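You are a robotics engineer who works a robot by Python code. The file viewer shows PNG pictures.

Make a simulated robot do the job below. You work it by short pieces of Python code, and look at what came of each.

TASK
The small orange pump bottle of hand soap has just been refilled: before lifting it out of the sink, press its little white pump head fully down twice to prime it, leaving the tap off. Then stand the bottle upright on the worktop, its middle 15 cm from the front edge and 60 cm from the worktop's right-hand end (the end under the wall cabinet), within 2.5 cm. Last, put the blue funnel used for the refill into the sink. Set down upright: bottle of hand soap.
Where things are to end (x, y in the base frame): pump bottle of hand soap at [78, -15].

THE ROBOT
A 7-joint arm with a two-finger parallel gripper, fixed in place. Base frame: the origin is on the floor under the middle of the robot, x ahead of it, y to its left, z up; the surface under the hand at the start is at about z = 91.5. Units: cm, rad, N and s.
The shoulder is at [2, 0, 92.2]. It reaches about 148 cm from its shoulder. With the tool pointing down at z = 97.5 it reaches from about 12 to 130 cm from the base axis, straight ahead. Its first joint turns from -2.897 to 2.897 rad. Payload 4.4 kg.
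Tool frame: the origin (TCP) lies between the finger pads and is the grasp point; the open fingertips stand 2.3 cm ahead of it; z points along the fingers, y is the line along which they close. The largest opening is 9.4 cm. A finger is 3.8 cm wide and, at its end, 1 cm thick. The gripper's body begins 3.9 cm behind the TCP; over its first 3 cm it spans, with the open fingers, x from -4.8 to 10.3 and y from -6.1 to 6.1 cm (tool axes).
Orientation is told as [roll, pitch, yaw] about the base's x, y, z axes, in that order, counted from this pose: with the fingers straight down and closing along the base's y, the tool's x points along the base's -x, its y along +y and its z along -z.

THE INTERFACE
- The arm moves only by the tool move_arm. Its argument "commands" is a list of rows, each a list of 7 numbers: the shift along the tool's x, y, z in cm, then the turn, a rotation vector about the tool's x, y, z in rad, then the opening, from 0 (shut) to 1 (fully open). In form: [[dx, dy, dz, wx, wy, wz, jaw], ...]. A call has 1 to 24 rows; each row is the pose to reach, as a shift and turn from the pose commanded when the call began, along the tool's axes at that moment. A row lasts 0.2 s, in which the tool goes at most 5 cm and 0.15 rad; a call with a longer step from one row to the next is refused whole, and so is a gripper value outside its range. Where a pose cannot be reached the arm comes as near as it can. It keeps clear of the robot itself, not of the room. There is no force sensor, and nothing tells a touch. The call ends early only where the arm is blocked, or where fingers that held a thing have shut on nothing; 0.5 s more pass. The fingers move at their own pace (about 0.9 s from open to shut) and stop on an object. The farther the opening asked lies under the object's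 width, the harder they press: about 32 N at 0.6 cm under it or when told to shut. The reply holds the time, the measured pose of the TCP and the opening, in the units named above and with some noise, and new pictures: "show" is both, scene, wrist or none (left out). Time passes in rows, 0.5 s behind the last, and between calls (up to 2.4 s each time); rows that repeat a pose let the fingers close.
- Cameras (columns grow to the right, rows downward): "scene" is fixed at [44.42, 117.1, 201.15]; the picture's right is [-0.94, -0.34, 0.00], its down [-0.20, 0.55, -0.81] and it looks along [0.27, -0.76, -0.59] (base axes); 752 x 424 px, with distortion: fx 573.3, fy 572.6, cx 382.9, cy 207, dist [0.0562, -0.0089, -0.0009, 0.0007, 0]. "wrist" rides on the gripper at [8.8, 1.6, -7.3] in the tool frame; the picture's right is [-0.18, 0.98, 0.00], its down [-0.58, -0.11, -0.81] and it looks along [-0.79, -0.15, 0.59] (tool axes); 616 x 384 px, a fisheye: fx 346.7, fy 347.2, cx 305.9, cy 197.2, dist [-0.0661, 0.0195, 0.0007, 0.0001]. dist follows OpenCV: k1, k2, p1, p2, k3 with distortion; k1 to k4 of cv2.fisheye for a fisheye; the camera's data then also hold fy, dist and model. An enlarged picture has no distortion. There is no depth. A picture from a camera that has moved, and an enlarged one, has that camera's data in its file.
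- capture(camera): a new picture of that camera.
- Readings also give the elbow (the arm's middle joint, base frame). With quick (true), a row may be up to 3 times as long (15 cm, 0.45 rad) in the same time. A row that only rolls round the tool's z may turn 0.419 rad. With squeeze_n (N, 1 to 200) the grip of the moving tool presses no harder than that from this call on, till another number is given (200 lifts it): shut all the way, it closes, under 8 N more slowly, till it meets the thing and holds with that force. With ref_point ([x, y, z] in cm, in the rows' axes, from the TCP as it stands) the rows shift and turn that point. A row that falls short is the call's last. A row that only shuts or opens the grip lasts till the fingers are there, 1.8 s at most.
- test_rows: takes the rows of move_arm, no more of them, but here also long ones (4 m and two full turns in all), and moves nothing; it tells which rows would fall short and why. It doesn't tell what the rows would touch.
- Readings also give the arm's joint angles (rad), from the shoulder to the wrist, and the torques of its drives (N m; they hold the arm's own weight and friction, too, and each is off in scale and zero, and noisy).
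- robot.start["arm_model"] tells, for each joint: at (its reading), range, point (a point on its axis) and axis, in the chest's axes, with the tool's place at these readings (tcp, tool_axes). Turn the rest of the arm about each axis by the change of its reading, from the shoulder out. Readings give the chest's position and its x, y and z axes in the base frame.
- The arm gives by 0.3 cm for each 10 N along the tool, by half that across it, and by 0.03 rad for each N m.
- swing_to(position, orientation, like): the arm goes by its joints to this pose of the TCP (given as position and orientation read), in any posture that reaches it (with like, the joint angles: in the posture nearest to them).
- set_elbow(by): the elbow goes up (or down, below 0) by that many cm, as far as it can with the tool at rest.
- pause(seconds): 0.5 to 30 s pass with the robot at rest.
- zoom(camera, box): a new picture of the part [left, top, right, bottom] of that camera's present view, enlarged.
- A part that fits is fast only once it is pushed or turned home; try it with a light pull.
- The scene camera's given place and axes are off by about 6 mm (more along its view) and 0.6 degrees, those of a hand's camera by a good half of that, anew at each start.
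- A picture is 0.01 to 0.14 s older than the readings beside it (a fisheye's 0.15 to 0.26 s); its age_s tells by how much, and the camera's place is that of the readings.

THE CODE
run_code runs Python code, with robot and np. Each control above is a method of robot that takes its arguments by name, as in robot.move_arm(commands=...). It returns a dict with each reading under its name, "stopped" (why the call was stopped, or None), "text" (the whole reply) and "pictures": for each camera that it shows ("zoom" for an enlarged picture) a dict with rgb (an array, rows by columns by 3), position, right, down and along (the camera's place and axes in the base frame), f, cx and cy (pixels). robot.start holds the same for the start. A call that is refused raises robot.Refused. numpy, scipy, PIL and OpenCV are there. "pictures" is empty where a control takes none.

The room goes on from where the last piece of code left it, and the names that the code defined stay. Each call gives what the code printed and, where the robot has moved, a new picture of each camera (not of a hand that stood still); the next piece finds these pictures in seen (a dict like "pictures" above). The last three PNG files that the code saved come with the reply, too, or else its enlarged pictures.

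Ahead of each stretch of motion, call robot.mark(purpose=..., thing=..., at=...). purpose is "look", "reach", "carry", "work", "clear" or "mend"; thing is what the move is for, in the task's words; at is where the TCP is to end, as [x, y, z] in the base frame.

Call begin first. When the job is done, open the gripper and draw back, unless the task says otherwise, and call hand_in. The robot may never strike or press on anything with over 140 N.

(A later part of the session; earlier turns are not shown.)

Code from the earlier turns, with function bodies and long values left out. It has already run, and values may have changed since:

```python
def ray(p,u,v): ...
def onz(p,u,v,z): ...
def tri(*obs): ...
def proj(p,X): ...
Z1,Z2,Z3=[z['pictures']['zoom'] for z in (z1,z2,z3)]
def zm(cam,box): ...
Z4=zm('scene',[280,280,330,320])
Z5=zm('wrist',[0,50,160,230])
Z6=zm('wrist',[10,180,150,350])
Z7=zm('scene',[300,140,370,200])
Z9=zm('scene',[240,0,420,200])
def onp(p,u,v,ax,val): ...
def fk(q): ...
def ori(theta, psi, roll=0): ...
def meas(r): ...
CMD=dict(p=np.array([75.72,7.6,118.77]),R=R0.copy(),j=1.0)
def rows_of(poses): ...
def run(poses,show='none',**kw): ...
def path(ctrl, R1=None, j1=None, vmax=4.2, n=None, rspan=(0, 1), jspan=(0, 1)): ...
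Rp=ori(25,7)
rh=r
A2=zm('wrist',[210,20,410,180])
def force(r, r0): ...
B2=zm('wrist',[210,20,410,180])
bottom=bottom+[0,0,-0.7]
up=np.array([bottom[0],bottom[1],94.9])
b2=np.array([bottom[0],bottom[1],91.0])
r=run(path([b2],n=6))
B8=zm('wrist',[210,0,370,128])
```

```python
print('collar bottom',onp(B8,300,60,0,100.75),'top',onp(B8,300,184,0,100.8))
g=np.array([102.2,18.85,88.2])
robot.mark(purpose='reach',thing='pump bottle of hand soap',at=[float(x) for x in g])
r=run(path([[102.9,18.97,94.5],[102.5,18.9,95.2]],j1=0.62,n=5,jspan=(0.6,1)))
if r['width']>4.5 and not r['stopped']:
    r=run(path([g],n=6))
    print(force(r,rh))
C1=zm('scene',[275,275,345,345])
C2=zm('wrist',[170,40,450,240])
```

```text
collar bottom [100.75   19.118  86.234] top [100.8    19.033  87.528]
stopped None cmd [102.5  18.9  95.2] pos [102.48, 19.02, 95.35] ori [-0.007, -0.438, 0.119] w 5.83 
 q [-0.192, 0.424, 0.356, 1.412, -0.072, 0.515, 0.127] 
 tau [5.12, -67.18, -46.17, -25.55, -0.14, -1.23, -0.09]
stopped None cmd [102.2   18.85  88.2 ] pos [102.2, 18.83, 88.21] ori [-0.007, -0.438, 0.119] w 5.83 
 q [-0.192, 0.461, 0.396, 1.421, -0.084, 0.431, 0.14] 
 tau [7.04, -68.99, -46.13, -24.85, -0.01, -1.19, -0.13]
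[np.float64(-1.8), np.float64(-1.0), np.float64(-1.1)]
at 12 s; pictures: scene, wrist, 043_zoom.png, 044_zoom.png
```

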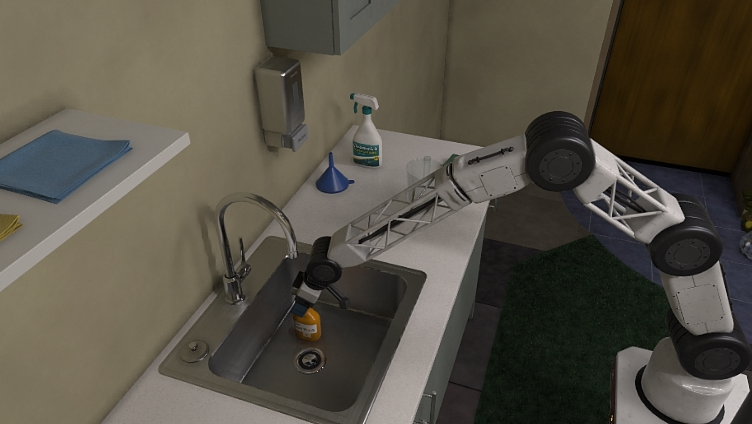

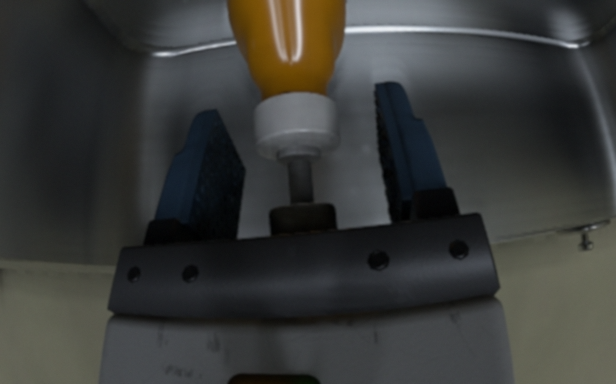

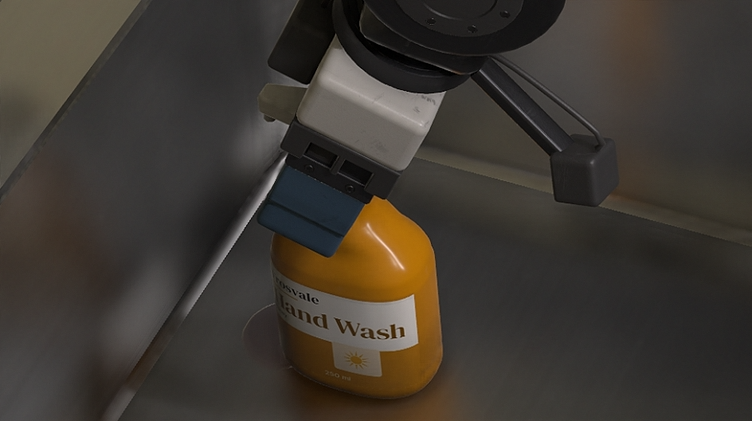

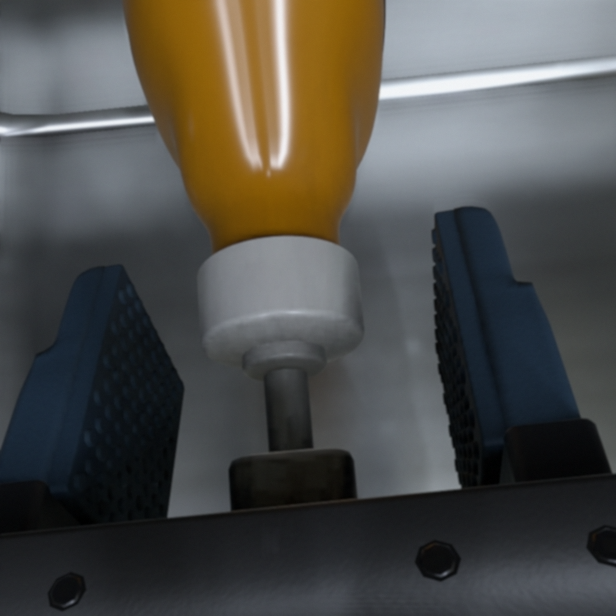

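```python
for u,v in [(214,248),(338,238),(200,213),(346,205),(183,175),(356,170),(155,120),(376,115)]: print(onp(C2,u,v,0,102.25))
print(onp(C2,280,236,0,100.75),onp(C2,283,316,0,100.8),onp(C2,290,450,0,101.2))
p,R=meas(r);print(p+R@[1.9,0,2.3])
J1=zm('scene',[390,140,470,220])
```

```text
[102.25   17.586  84.893]
[102.25   19.934  84.919]
[102.25   17.352  84.139]
[102.25   20.143  84.255]
[102.25   17.055  83.295]
[102.25   20.399  83.539]
[102.25   16.542  82.022]
[102.25   20.894  82.39 ]
[100.75   18.904  85.6  ] [100.8    18.856  86.969] [101.2    18.795  89.08 ]
[101.462  18.726  85.321]
at 12 s; pictures: 046_zoom.png
```

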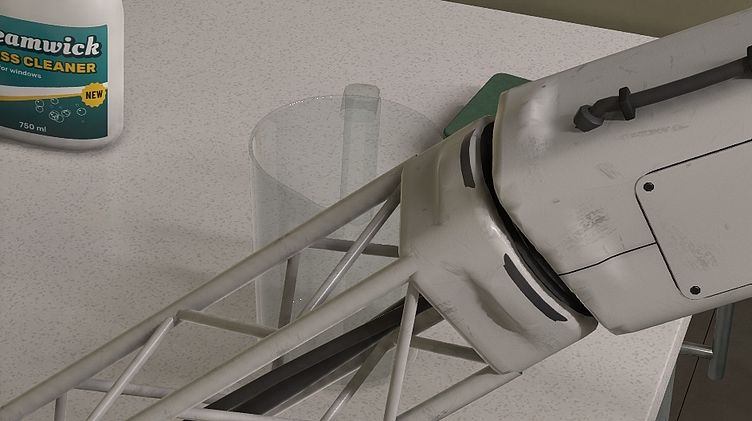

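```python
print(proj(C1,[onz(Z4,239,94,90.8),onz(Z4,223,117,90.8),onz(Z4,242,160,89.5)]))
print(proj(C1,[p+R@[1.9,3.9,2.3],p+R@[-1.9,3.9,2.3]]))
for z in (105,107,109):
    print(z,[onz(J1,u,v,z)[:2] for u,v in [(250,143),(290,190),(320,96),(430,120)]],[onz(Z5,u,v,z)[:2] for u,v in [(24,365),(130,348),(270,385),(335,470),(270,490)]])
```

```text
[[267.563  83.657]
 [258.383  96.851]
 [269.281 121.516]]
[[336.282 261.89 ]
 [260.546 224.282]]
105 [array([ 89.232, -30.083]), array([ 85.442, -25.937]), array([ 86.841, -36.705]), array([ 79.746, -36.258])] [array([ 78.613, -34.216]), array([ 78.711, -28.04 ]), array([ 81.853, -24.1  ]), array([ 88.273, -27.317]), array([ 89.249, -33.091])]
107 [array([ 88.3  , -27.022]), array([ 84.589, -22.961]), array([ 85.958, -33.505]), array([ 79.011, -33.068])] [array([ 77.509, -30.049]), array([ 77.597, -24.461]), array([ 80.439, -20.898]), array([ 86.247, -23.807]), array([ 87.13 , -29.031])]
109 [array([ 87.368, -23.96 ]), array([ 83.735, -19.986]), array([ 85.076, -30.306]), array([ 78.276, -29.879])] [array([ 76.404, -25.881]), array([ 76.483, -20.883]), array([ 79.025, -17.695]), array([ 84.221, -20.298]), array([ 85.011, -24.97 ])]
at 12 s; pictures: none, as the robot has not moved
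```

```python
robot.mark(purpose='reach',thing='pump bottle of hand soap',at=[float(x) for x in g])
r=run([(g,Rp,0.0)],squeeze_n=30)
rg=r
D1=zm('scene',[275,275,345,345])
D2=zm('wrist',[170,40,450,240])
```

```text
stopped None cmd [102.2   18.85  88.2 ] pos [102.21, 18.83, 88.25] ori [-0.005, -0.438, 0.119] w 3.02 
 q [-0.192, 0.461, 0.396, 1.421, -0.08, 0.431, 0.138] 
 tau [5.57, -66.66, -46.15, -23.62, -0.02, -1.33, -0.35]
at 13 s; pictures: scene, wrist, 048_zoom.png, 049_zoom.png
```

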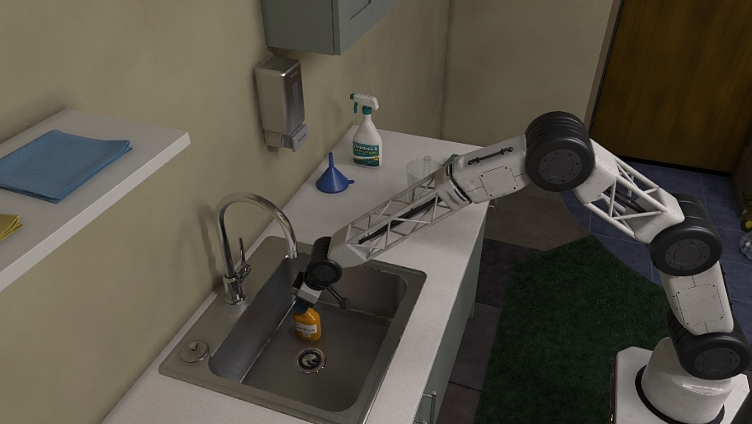

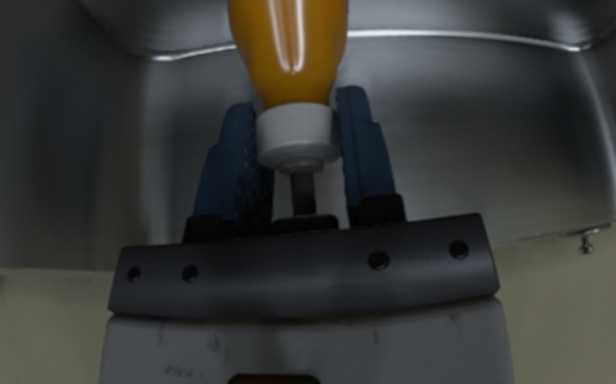

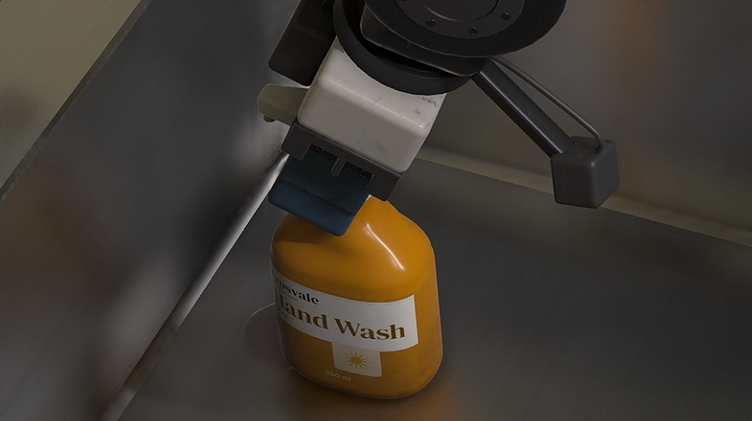

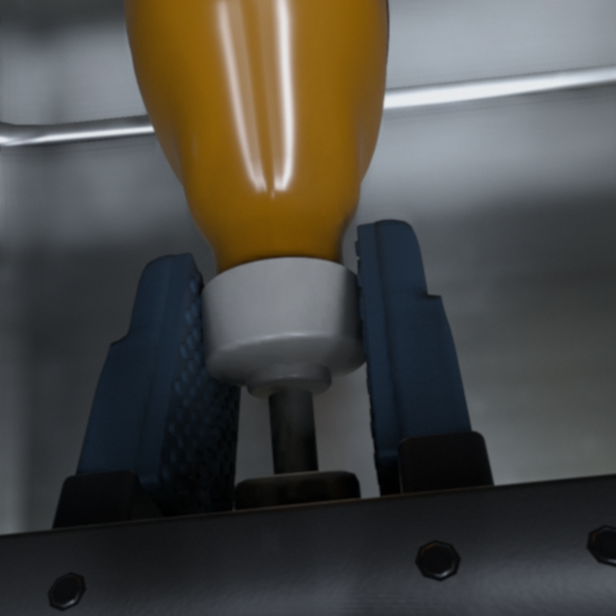

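```python
tgt=np.array([78.0,-15.0,107.0])
ps=path([[101,18.5,106],[97,16,118],[79,-13,113],tgt],n=20)
for p_,_,_ in ps: print(p_, 'bottom',round(p_[2]-13.6,1))
ok=all((p_[2]-13.6>94.0) or p_[1]>11 or p_[1]<-10 for p_,_,_ in ps)
t=robot.test_rows(commands=rows_of(ps))['text'];print(ok,t)
if ok and 'every row' in t:
    robot.mark(purpose='carry',thing='pump bottle of hand soap',at=[78.0,-15.0,105.0])
    r=run(ps);rc=r
    E1=zm('scene',[375,175,455,255])
    E2=zm('wrist',[170,40,450,240])
```

```text
[102.171  18.841  88.62 ] bottom 75.0
[102.08   18.81   89.822] bottom 76.2
[101.908  18.734  91.715] bottom 78.1
[101.614  18.562  94.204] bottom 80.6
[101.13   18.196  97.177] bottom 83.6
[100.351  17.474 100.479] bottom 86.9
[ 99.152  16.178 103.859] bottom 90.3
[ 97.459  14.133 106.944] bottom 93.3
[ 95.345  11.369 109.376] bottom 95.8
[ 92.993   8.12  111.021] bottom 97.4
[ 90.574   4.641 111.954] bottom 98.4
[ 88.202   1.13  112.316] bottom 98.7
[ 85.955  -2.275 112.236] bottom 98.6
[ 83.893  -5.461 111.818] bottom 98.2
[ 82.066  -8.333 111.143] bottom 97.5
[ 80.522 -10.798 110.279] bottom 96.7
[ 79.313 -12.765 109.292] bottom 95.7
[ 78.491 -14.134 108.264] bottom 94.7
[ 78.088 -14.834 107.376] bottom 93.8
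[ 78. -15. 107.] bottom 93.4
True every row is in reach
stopped None cmd [ 78. -15. 107.] pos [77.96, -15.05, 106.96] ori [-0.007, -0.438, 0.119] w 3.02 
 q [0.227, -0.005, 0.382, 1.82, 0.274, 0.545, -0.553] 
 tau [6.85, -42.79, -38.97, -26.56, 0.0, -1.12, 0.02]
at 17 s; pictures: scene, wrist, 053_zoom.png, 054_zoom.png
```

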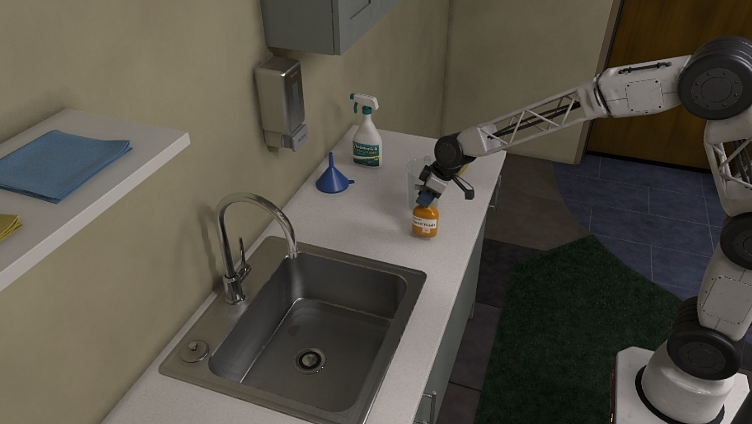

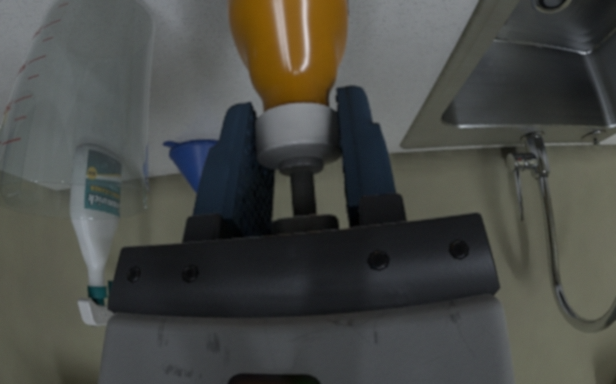

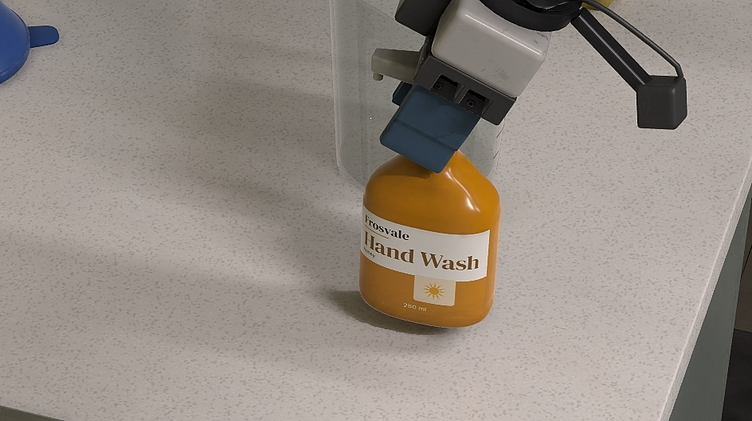

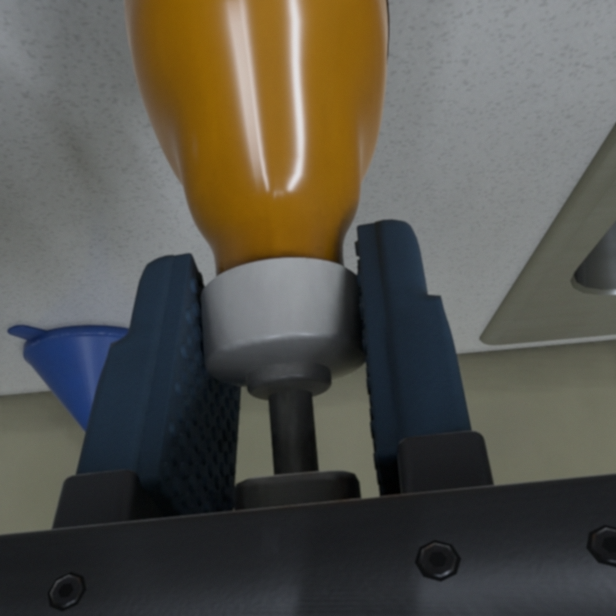

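```python
dn=np.array([78.0,-15.0,104.8])
robot.mark(purpose='carry',thing='pump bottle of hand soap',at=[float(x) for x in dn])
r=run(path([dn],n=5))
print(force(r,rc))
E3=zm('scene',[400,200,456,245])
E4=zm('wrist',[150,115,240,205])
```

```text
stopped None cmd [ 78.  -15.  104.8] pos [77.91, -15.03, 105.17] ori [-0.004, -0.438, 0.119] w 3.02 
 q [0.227, 0.003, 0.396, 1.824, 0.29, 0.52, -0.571] 
 tau [5.51, -35.72, -31.54, -21.1, 0.05, -0.74, -0.04]
[np.float64(9.1), np.float64(9.6), np.float64(9.1)]
at 19 s; pictures: scene, wrist, 057_zoom.png, 058_zoom.png
```

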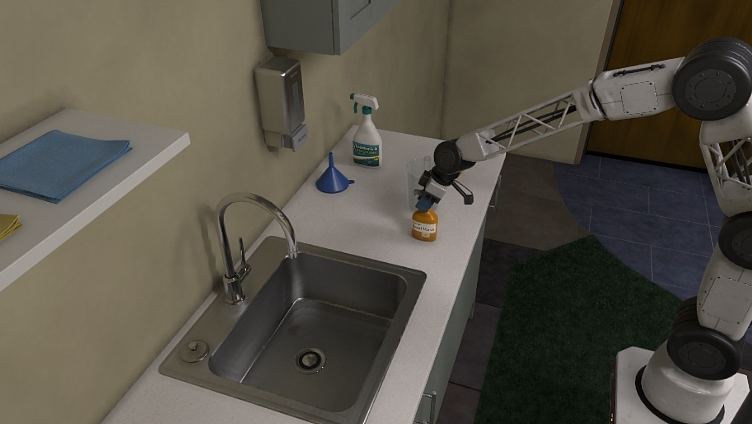

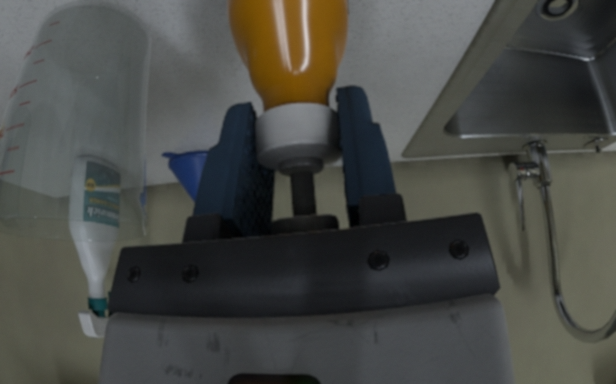

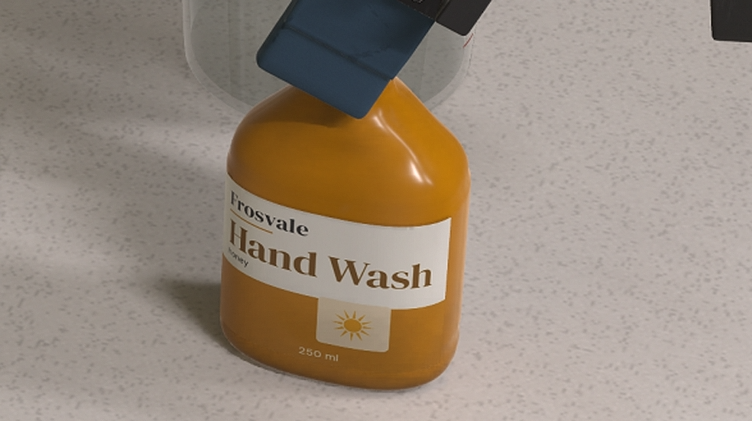

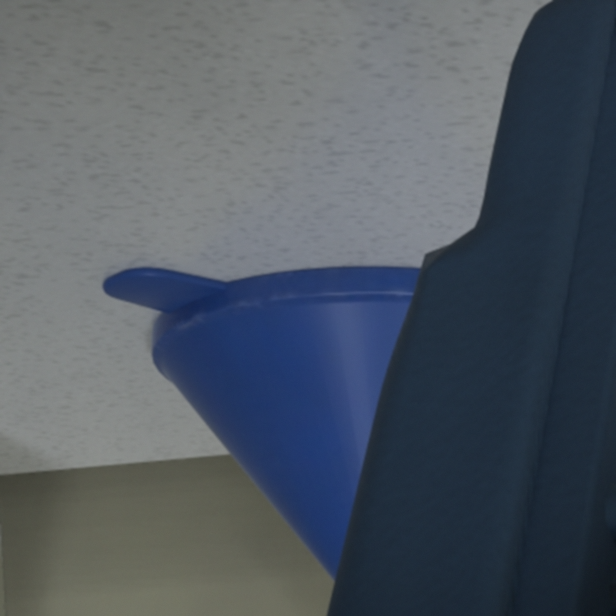

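```python
def circ(P):
    P=np.array(P)[:,:2];A=np.c_[2*P,np.ones(len(P))];s=np.linalg.lstsq(A,(P**2).sum(1),rcond=None)[0];return s[:2],np.sqrt(s[2]+s[:2]@s[:2])
c,rad=circ([onz(Z7,u,v,91.5) for u,v in [(241,315),(260,347),(300,369),(350,376),(410,366),(455,342),(474,310)]]);print(c,rad)
print('tab',tri((Z7,513,291),(E4,112,275)))
for u,v in [(153,350),(240,279),(330,267),(410,266)]: X=onz(E4,u,v,91.5);print(X,np.linalg.norm(X[:2]-c))
for n,(u,v) in dict(top=(345,91),topL=(334,91),topR=(357,91),neck=(350,185),neckL=(333,185),neckR=(368,183)).items():
    o,d=ray(Z7,u,v);h=np.r_[c-o[:2],0];t=(h@h)/(d@h);print(n,o+d*t)
print('dispenser',[onp(Z9,u,v,1,-7.6) for u,v in [(277,157),(282,280),(275,309)]],onp(Z9,298,318,1,-9))
print([onp(Z9,u,v,0,114.5) for u,v in [(313,130),(322,250)]],onp(Z9,328,283,0,111.5))
print('cabinet',onp(Z9,398,115,1,-15.3))
print('spray top',tri((Z2,222,37),(Z6,335,445)),tri((Z2,287,46),(Z6,205,420)))
```

```text
[115.996 -31.787] 5.682964964917107
tab (array([109.464, -35.833,  91.363]), [0.13, 0.13])
[114.188 -37.033  91.5  ] 5.548935830016176
[109.793 -32.913  91.5  ] 6.304985795007771
[109.541 -30.71   91.5  ] 6.544482129689304
[109.926 -28.984  91.5  ] 6.685618939651913
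top [115.982 -31.794 103.911]
topL [116.448 -31.57  103.943]
topR [115.473 -32.038 103.876]
neck [116.018 -31.776  98.687]
neckL [116.75  -31.424  98.74 ]
neckR [115.237 -32.152  98.743]
dispenser [array([116.568,  -7.6  , 140.719]), array([117.813,  -7.6  , 123.292]), array([119.392,  -7.6  , 118.575])] [116.819  -9.    116.905]
[array([114.5  , -13.676, 142.188]), array([114.5  , -13.228, 125.547])] [111.5    -8.487 123.552]
cabinet [103.416 -15.3   145.006]
spray top (array([114.894, -47.554, 117.795]), [0.52, 0.52]) (array([106.506, -49.039, 117.356]), [0.39, 0.39])
at 19 s; pictures: none, as the robot has not moved
```

```python
Rf=ori(25,-12)
gf=np.array([115.8,-31.8,102.3])
pre=gf-Rf[:,2]*7.0
robot.mark(purpose='clear',thing='pump bottle of hand soap',at=[77.5,-15.0,113.5])
r=run([(dn,Rp,0.6)])
if r['width']>5:
    r=run(path([[77.5,-15.0,113.5]],n=4))
    ps=path([[84,-16.5,118],[104,-28.5,119],pre],Rf,0.55,rspan=(0.05,0.85))
    t=robot.test_rows(commands=rows_of(ps))['text'];print(len(ps),t)
    if 'every row' in t and not r['stopped']:
        robot.mark(purpose='reach',thing='blue funnel',at=[float(x) for x in gf])
        r=run(ps);rpre=r
        F1=zm('scene',[290,110,400,200])
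        F2=zm('wrist',[180,0,400,160])
        F3=zm('scene',[390,150,470,250])
```

```text
stopped None cmd [ 78.  -15.  104.8] pos [77.93, -15.02, 104.83] ori [-0.004, -0.438, 0.119] w 5.61 
 q [0.227, 0.005, 0.4, 1.824, 0.293, 0.515, -0.574] 
 tau [5.74, -42.62, -37.39, -23.8, 0.11, -1.04, -0.05]
stopped None cmd [ 77.5 -15.  113.5] pos [77.35, -14.92, 113.63] ori [-0.004, -0.438, 0.119] w 5.61 
 q [0.229, -0.038, 0.342, 1.798, 0.241, 0.641, -0.511] 
 tau [6.48, -39.37, -36.73, -26.47, 0.18, -0.93, -0.22]
15 every row is in reach
stopped None cmd [112.906 -31.185 108.644] pos [112.84, -31.04, 108.68] ori [-0.003, -0.438, -0.209] w 5.29 
 q [0.278, 0.602, 0.204, 1.089, 0.037, 0.81, -0.087] 
 tau [5.18, -75.63, -50.2, -28.37, 0.0, -1.11, 0.06]
at 24 s; pictures: scene, wrist, 064_zoom.png, 065_zoom.png, 066_zoom.png
```

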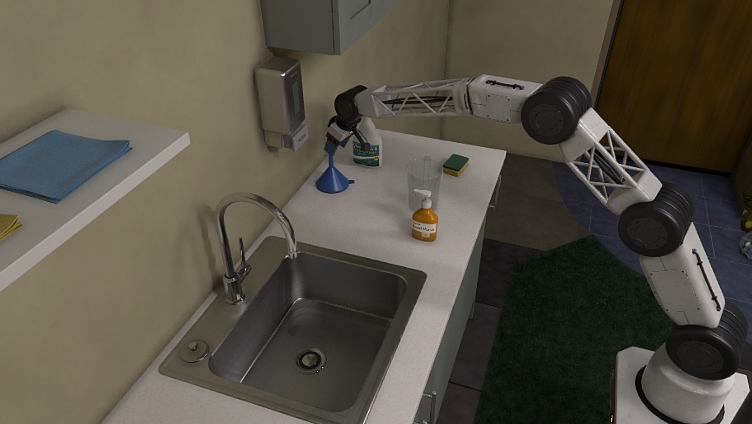

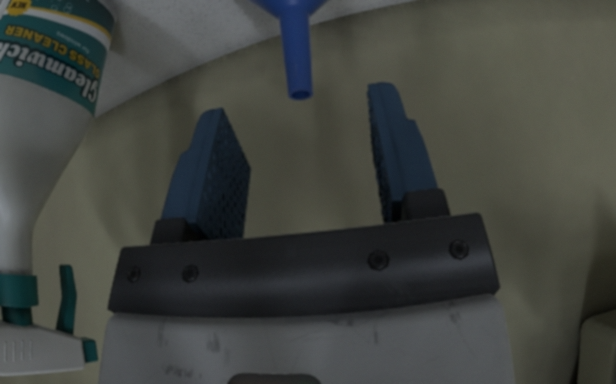

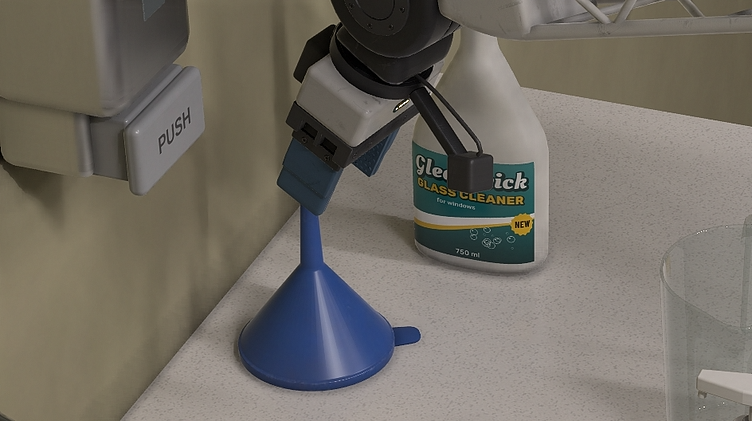

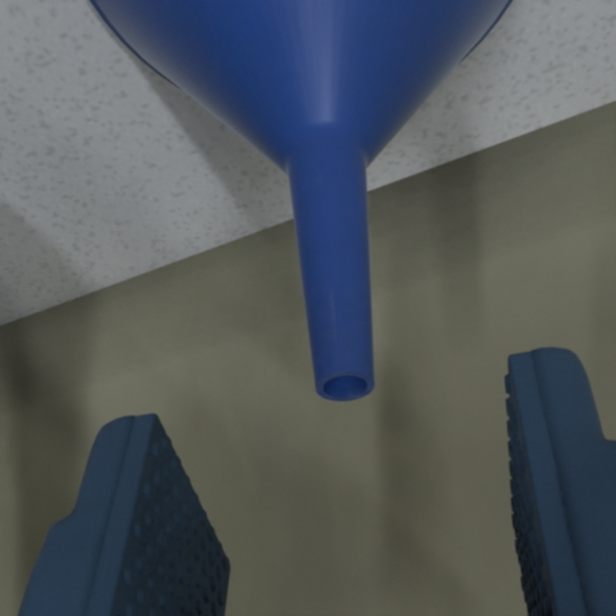

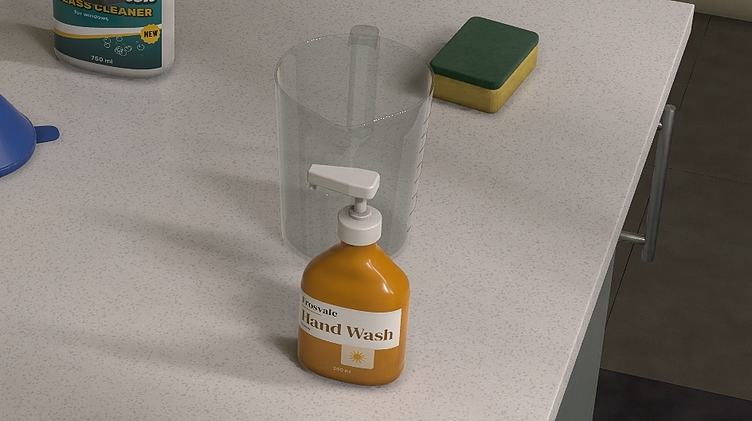

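```python
print('top',tri((Z7,345,91),(F2,345,388)),'neck',tri((Z7,350,185),(F2,327,165)))
Wn=seen['wrist']
print('disp corner',onp(Wn,585,325,0,125))
print('bottle collar',onz(F3,360,213,104.5))
for u,v in [(306,298),(391,322),(343,410),(243,378)]: print('sink floor',onz(seen['scene'],u,v,74.6))
for u,v in [(292,250),(408,279),(355,412),(208,368)]: print('sink rim',onz(seen['scene'],u,v,91.6))
print('puddle',onz(C1,244,335,74.6),onz(C1,280,375,74.6))
```

```text
top (array([116.11 , -32.079, 103.663]), [0.06, 0.06]) neck (array([116.16 , -32.085,  98.464]), [0.01, 0.01])
disp corner [125.    -16.371 118.098]
bottle collar [ 78.332 -15.356 104.5  ]
sink floor [109.23    5.944  74.6  ]
sink floor [81.394  6.471 74.6  ]
sink floor [83.214 38.3   74.6  ]
sink floor [111.941  38.189  74.6  ]
sink rim [113.06    4.405  91.6  ]
sink rim [77.149  4.755 91.6  ]
sink rim [75.359 48.469 91.6  ]
sink rim [112.011  49.006  91.6  ]
puddle [108.324  19.629  74.6  ] [105.564  21.289  74.6  ]
at 24 s; pictures: none, as the robot has not moved
```

```python
gf=np.array([115.9,-32.0,102.1])
robot.mark(purpose='reach',thing='blue funnel',at=[float(x) for x in gf])
r=run(path([gf],j1=0.42,n=5)+[(gf,Rf,0.0)],squeeze_n=14)
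rf=r
G1=zm('scene',[290,110,400,200])
G2=zm('wrist',[170,20,450,240])
```

```text
stopped None cmd [115.9 -32.  102.1] pos [115.85, -31.96, 102.03] ori [-0.003, -0.436, -0.209] w 1.75 
 q [0.278, 0.682, 0.215, 1.038, 0.037, 0.773, -0.087] 
 tau [6.4, -78.78, -50.86, -27.91, 0.11, -0.94, -0.05]
at 27 s; pictures: scene, wrist, 069_zoom.png, 070_zoom.png
```

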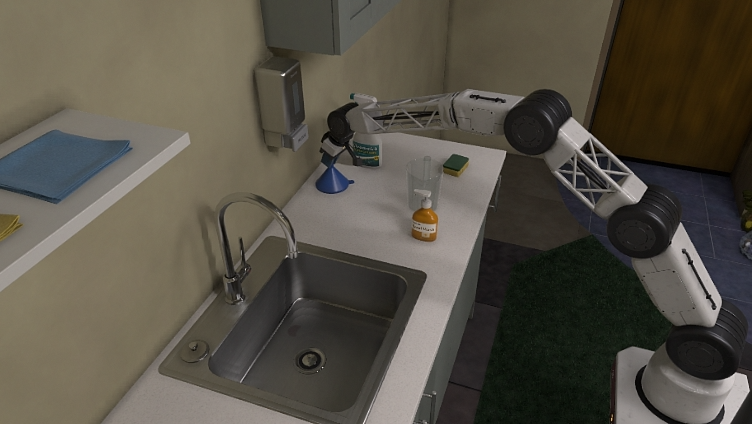

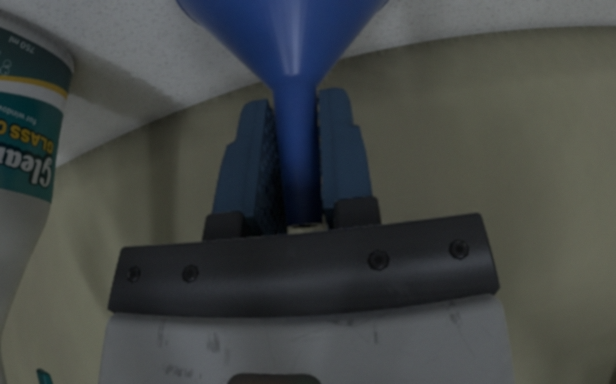

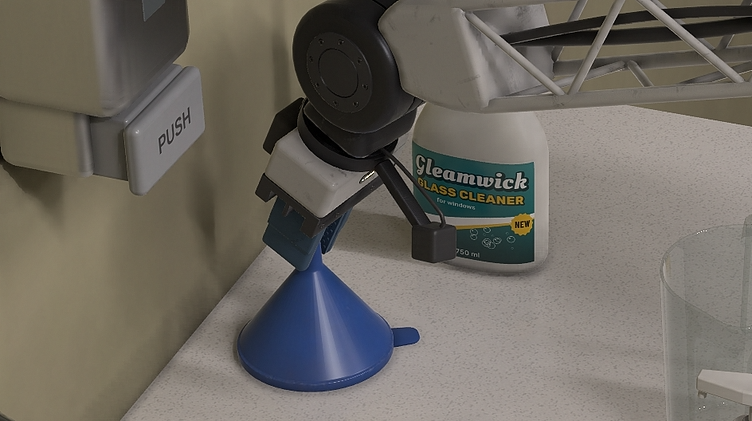

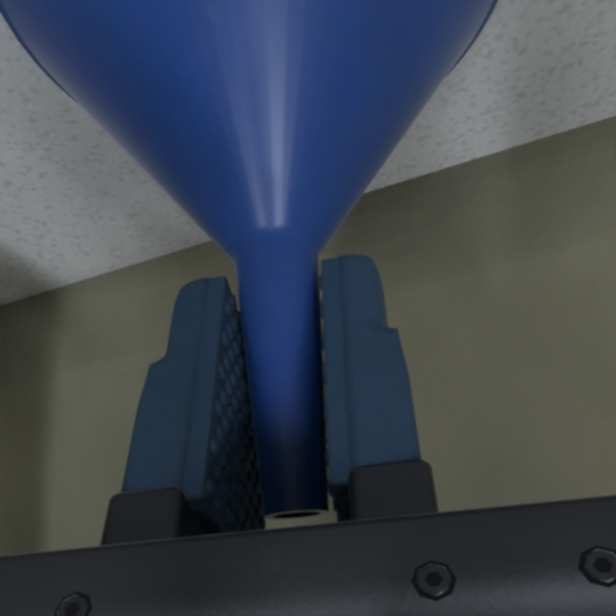

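```python
Rs=ori(25,8)
sk=np.array([95.5,15.5,87.2])
ps=path([[114,-32,112],[99,-26,107],[97,14,109],[95.5,16.5,114],[95.5,15.5,104],sk],Rs,n=24,rspan=(0.1,0.75))
prev=CMD['p']
for p_,_,_ in ps: print(p_,'bottom',round(p_[2]-10.6,1),round(np.linalg.norm(p_-prev),2));prev=p_
print(robot.test_rows(commands=rows_of(ps))['text'])
```

```text
[115.821 -31.996 102.462] bottom 91.9 0.37
[115.49  -31.933 103.477] bottom 92.9 1.07
[114.645 -31.59  104.91 ] bottom 94.3 1.7
[113.15  -30.587 106.283] bottom 95.7 2.26
[111.282 -28.775 107.26 ] bottom 96.7 2.78
[109.337 -26.276 107.888] bottom 97.3 3.23
[107.442 -23.228 108.299] bottom 97.7 3.61
[105.646 -19.742 108.582] bottom 98.0 3.93
[103.972 -15.91  108.789] bottom 98.2 4.19
[102.43  -11.817 108.947] bottom 98.3 4.38
[101.023  -7.539 109.06 ] bottom 98.5 4.5
[ 99.752  -3.152 109.108] bottom 98.5 4.57
[ 98.614   1.272 109.038] bottom 98.4 4.57
[ 97.605   5.65  108.726] bottom 98.1 4.5
[ 96.728   9.844 107.864] bottom 97.3 4.37
[ 96.039  13.318 105.723] bottom 95.1 4.14
[ 95.689  14.982 102.224] bottom 91.6 3.89
[95.565 15.44  98.645] bottom 88.0 3.61
[95.52  15.531 95.415] bottom 84.8 3.23
[95.505 15.528 92.627] bottom 82.0 2.79
[95.501 15.512 90.348] bottom 79.7 2.28
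[95.5   15.503 88.642] bottom 78.0 1.71
[95.5   15.5   87.571] bottom 77.0 1.07
[95.5 15.5 87.2] bottom 76.6 0.37
every row is in reach
at 27 s; pictures: scene, wrist
```

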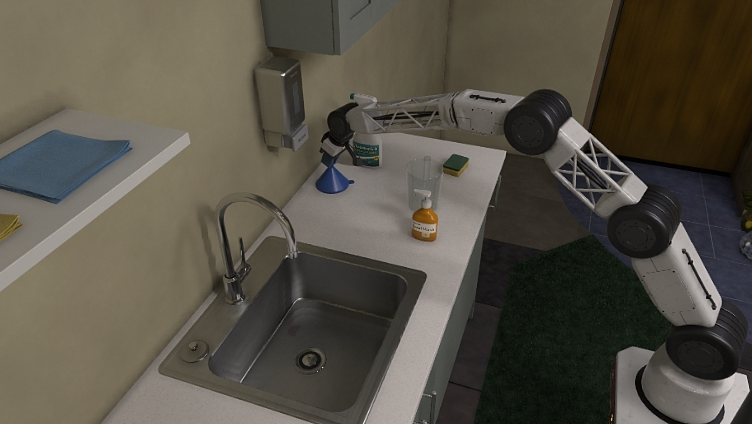

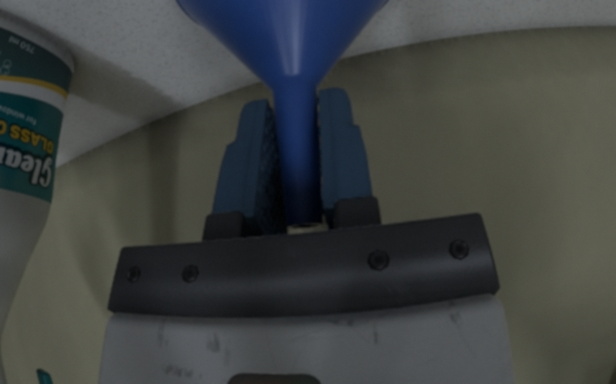

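```python
robot.mark(purpose='carry',thing='blue funnel',at=[95.5,15.5,85.0])
r=run(ps);rs=r
H1=zm('scene',[275,265,385,365])
H2=zm('wrist',[170,20,450,240])
```

```text
stopped None cmd [95.5 15.5 87.2] pos [95.47, 15.51, 87.02] ori [-0.001, -0.436, 0.136] w 1.75 
 q [-0.168, 0.368, 0.429, 1.56, -0.045, 0.349, 0.07] 
 tau [7.74, -62.65, -43.6, -23.71, -0.03, -1.24, -0.07]
at 32 s; pictures: scene, wrist, 075_zoom.png, 076_zoom.png
```

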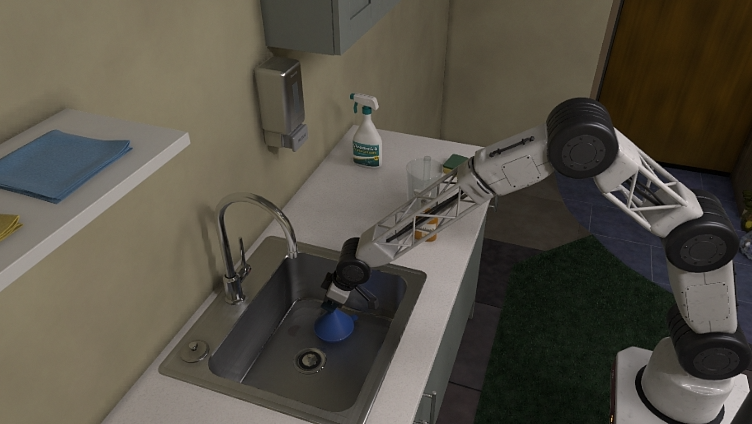

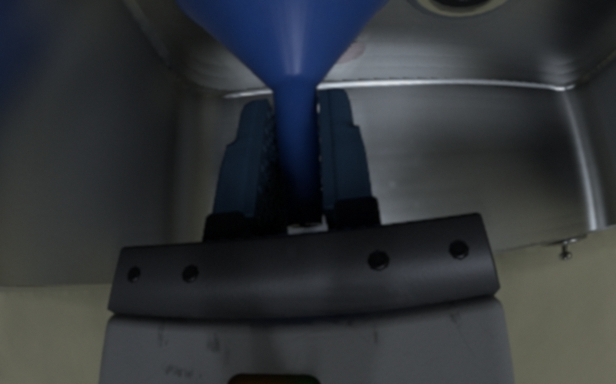

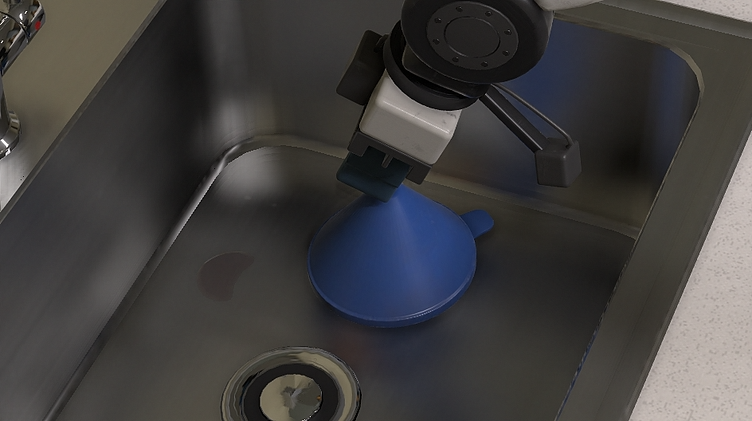

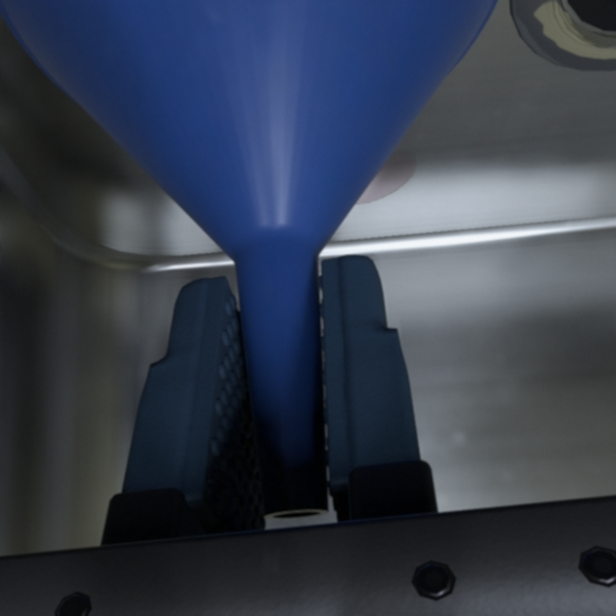

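```python
sd=np.array([95.5,15.5,84.9])
robot.mark(purpose='carry',thing='blue funnel',at=[float(x) for x in sd])
r=run(path([sd],n=4))
print(force(r,rs))
H3=zm('scene',[275,265,385,365])
```

```text
stopped None cmd [95.5 15.5 84.9] pos [95.39, 15.56, 85.04] ori [-0.001, -0.436, 0.136] w 1.75 
 q [-0.168, 0.384, 0.44, 1.557, -0.047, 0.325, 0.072] 
 tau [4.27, -59.37, -40.37, -20.25, 0.18, -0.97, -0.22]
[np.float64(3.5), np.float64(3.9), np.float64(6.4)]
at 33 s; pictures: scene, wrist, 079_zoom.png
```

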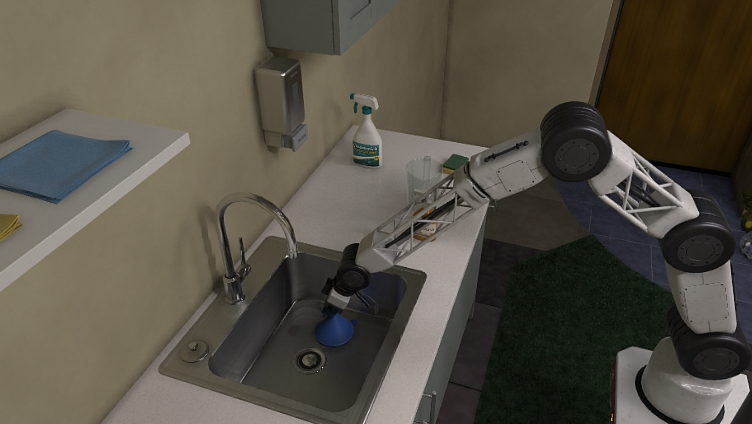

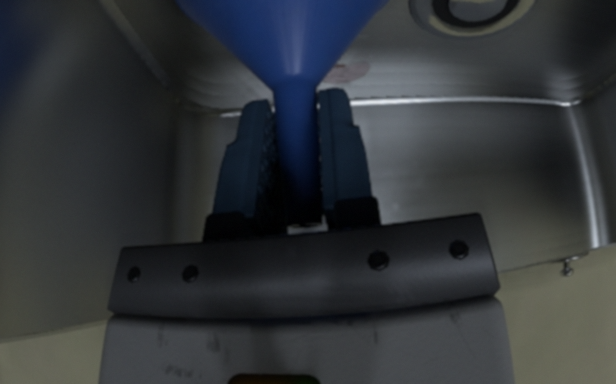

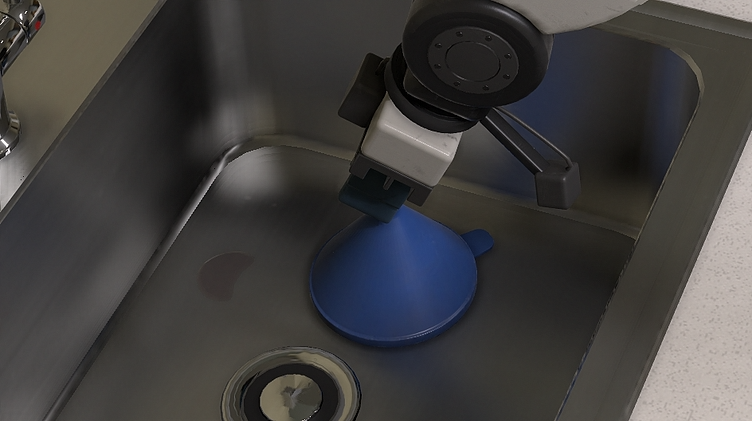

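```python
end=np.array([85.0,13.0,115.0])
robot.mark(purpose='clear',thing='blue funnel',at=[float(x) for x in end])
r=run([(sd,Rs,0.6)])
if r['width']>5:
    r=run(path([[94.5,15.4,101],end],j1=1.0))
K1=zm('scene',[190,180,440,400])
K2=zm('scene',[335,85,525,255])
K3=zm('scene',[395,185,455,250])
cb=onz(F3,360,213,104.5)
print(proj(K3,[cb]))
print('from front edge',cb[0]-onz(Z2,551,419,91.5)[0],'from right end',cb[1]-onz(Z2,628,186,91.5)[1])
```

```text
stopped None cmd [95.5 15.5 84.9] pos [95.52, 15.43, 84.97] ori [-0.001, -0.436, 0.136] w 5.63 
 q [-0.168, 0.384, 0.442, 1.557, -0.047, 0.323, 0.073] 
 tau [4.65, -61.27, -43.1, -21.26, 0.15, -1.15, -0.38]
stopped None cmd [ 85.  13. 115.] pos [84.98, 13.19, 115.07] ori [0.002, -0.438, 0.134] w 9.4 
 q [-0.159, 0.056, 0.321, 1.674, -0.012, 0.651, 0.031] 
 tau [5.63, -44.16, -37.02, -26.88, 0.02, -0.94, -0.12]
[[383.969 101.507]]
from front edge 15.324964417589797 from right end 58.91188450892429
at 37 s; pictures: scene, wrist, 083_zoom.png, 084_zoom.png, 085_zoom.png
```

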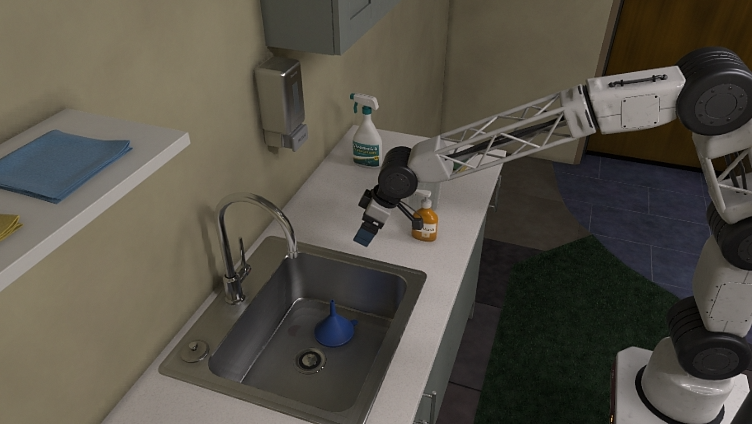

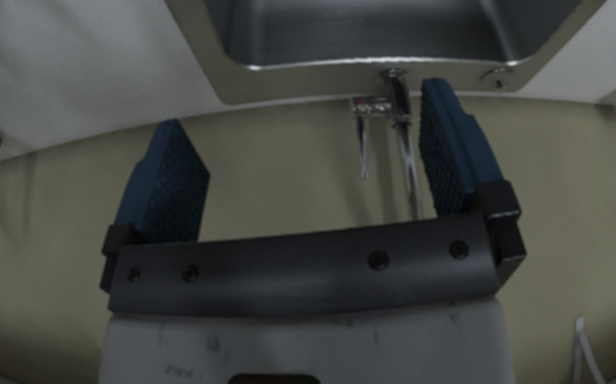

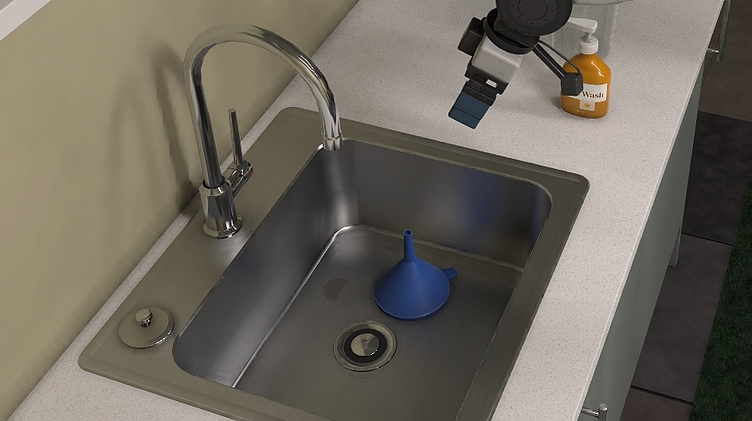

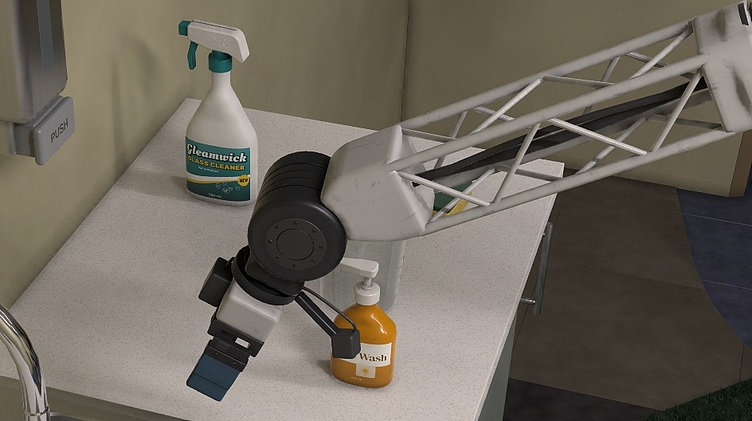

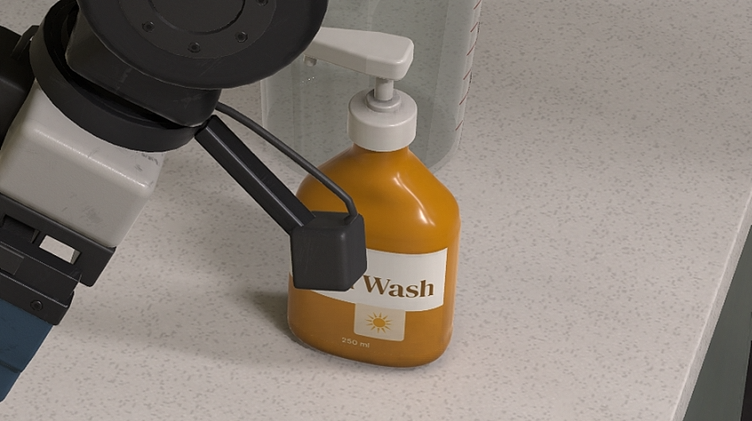

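Request:
hand_in()

```text
Handed in.
```

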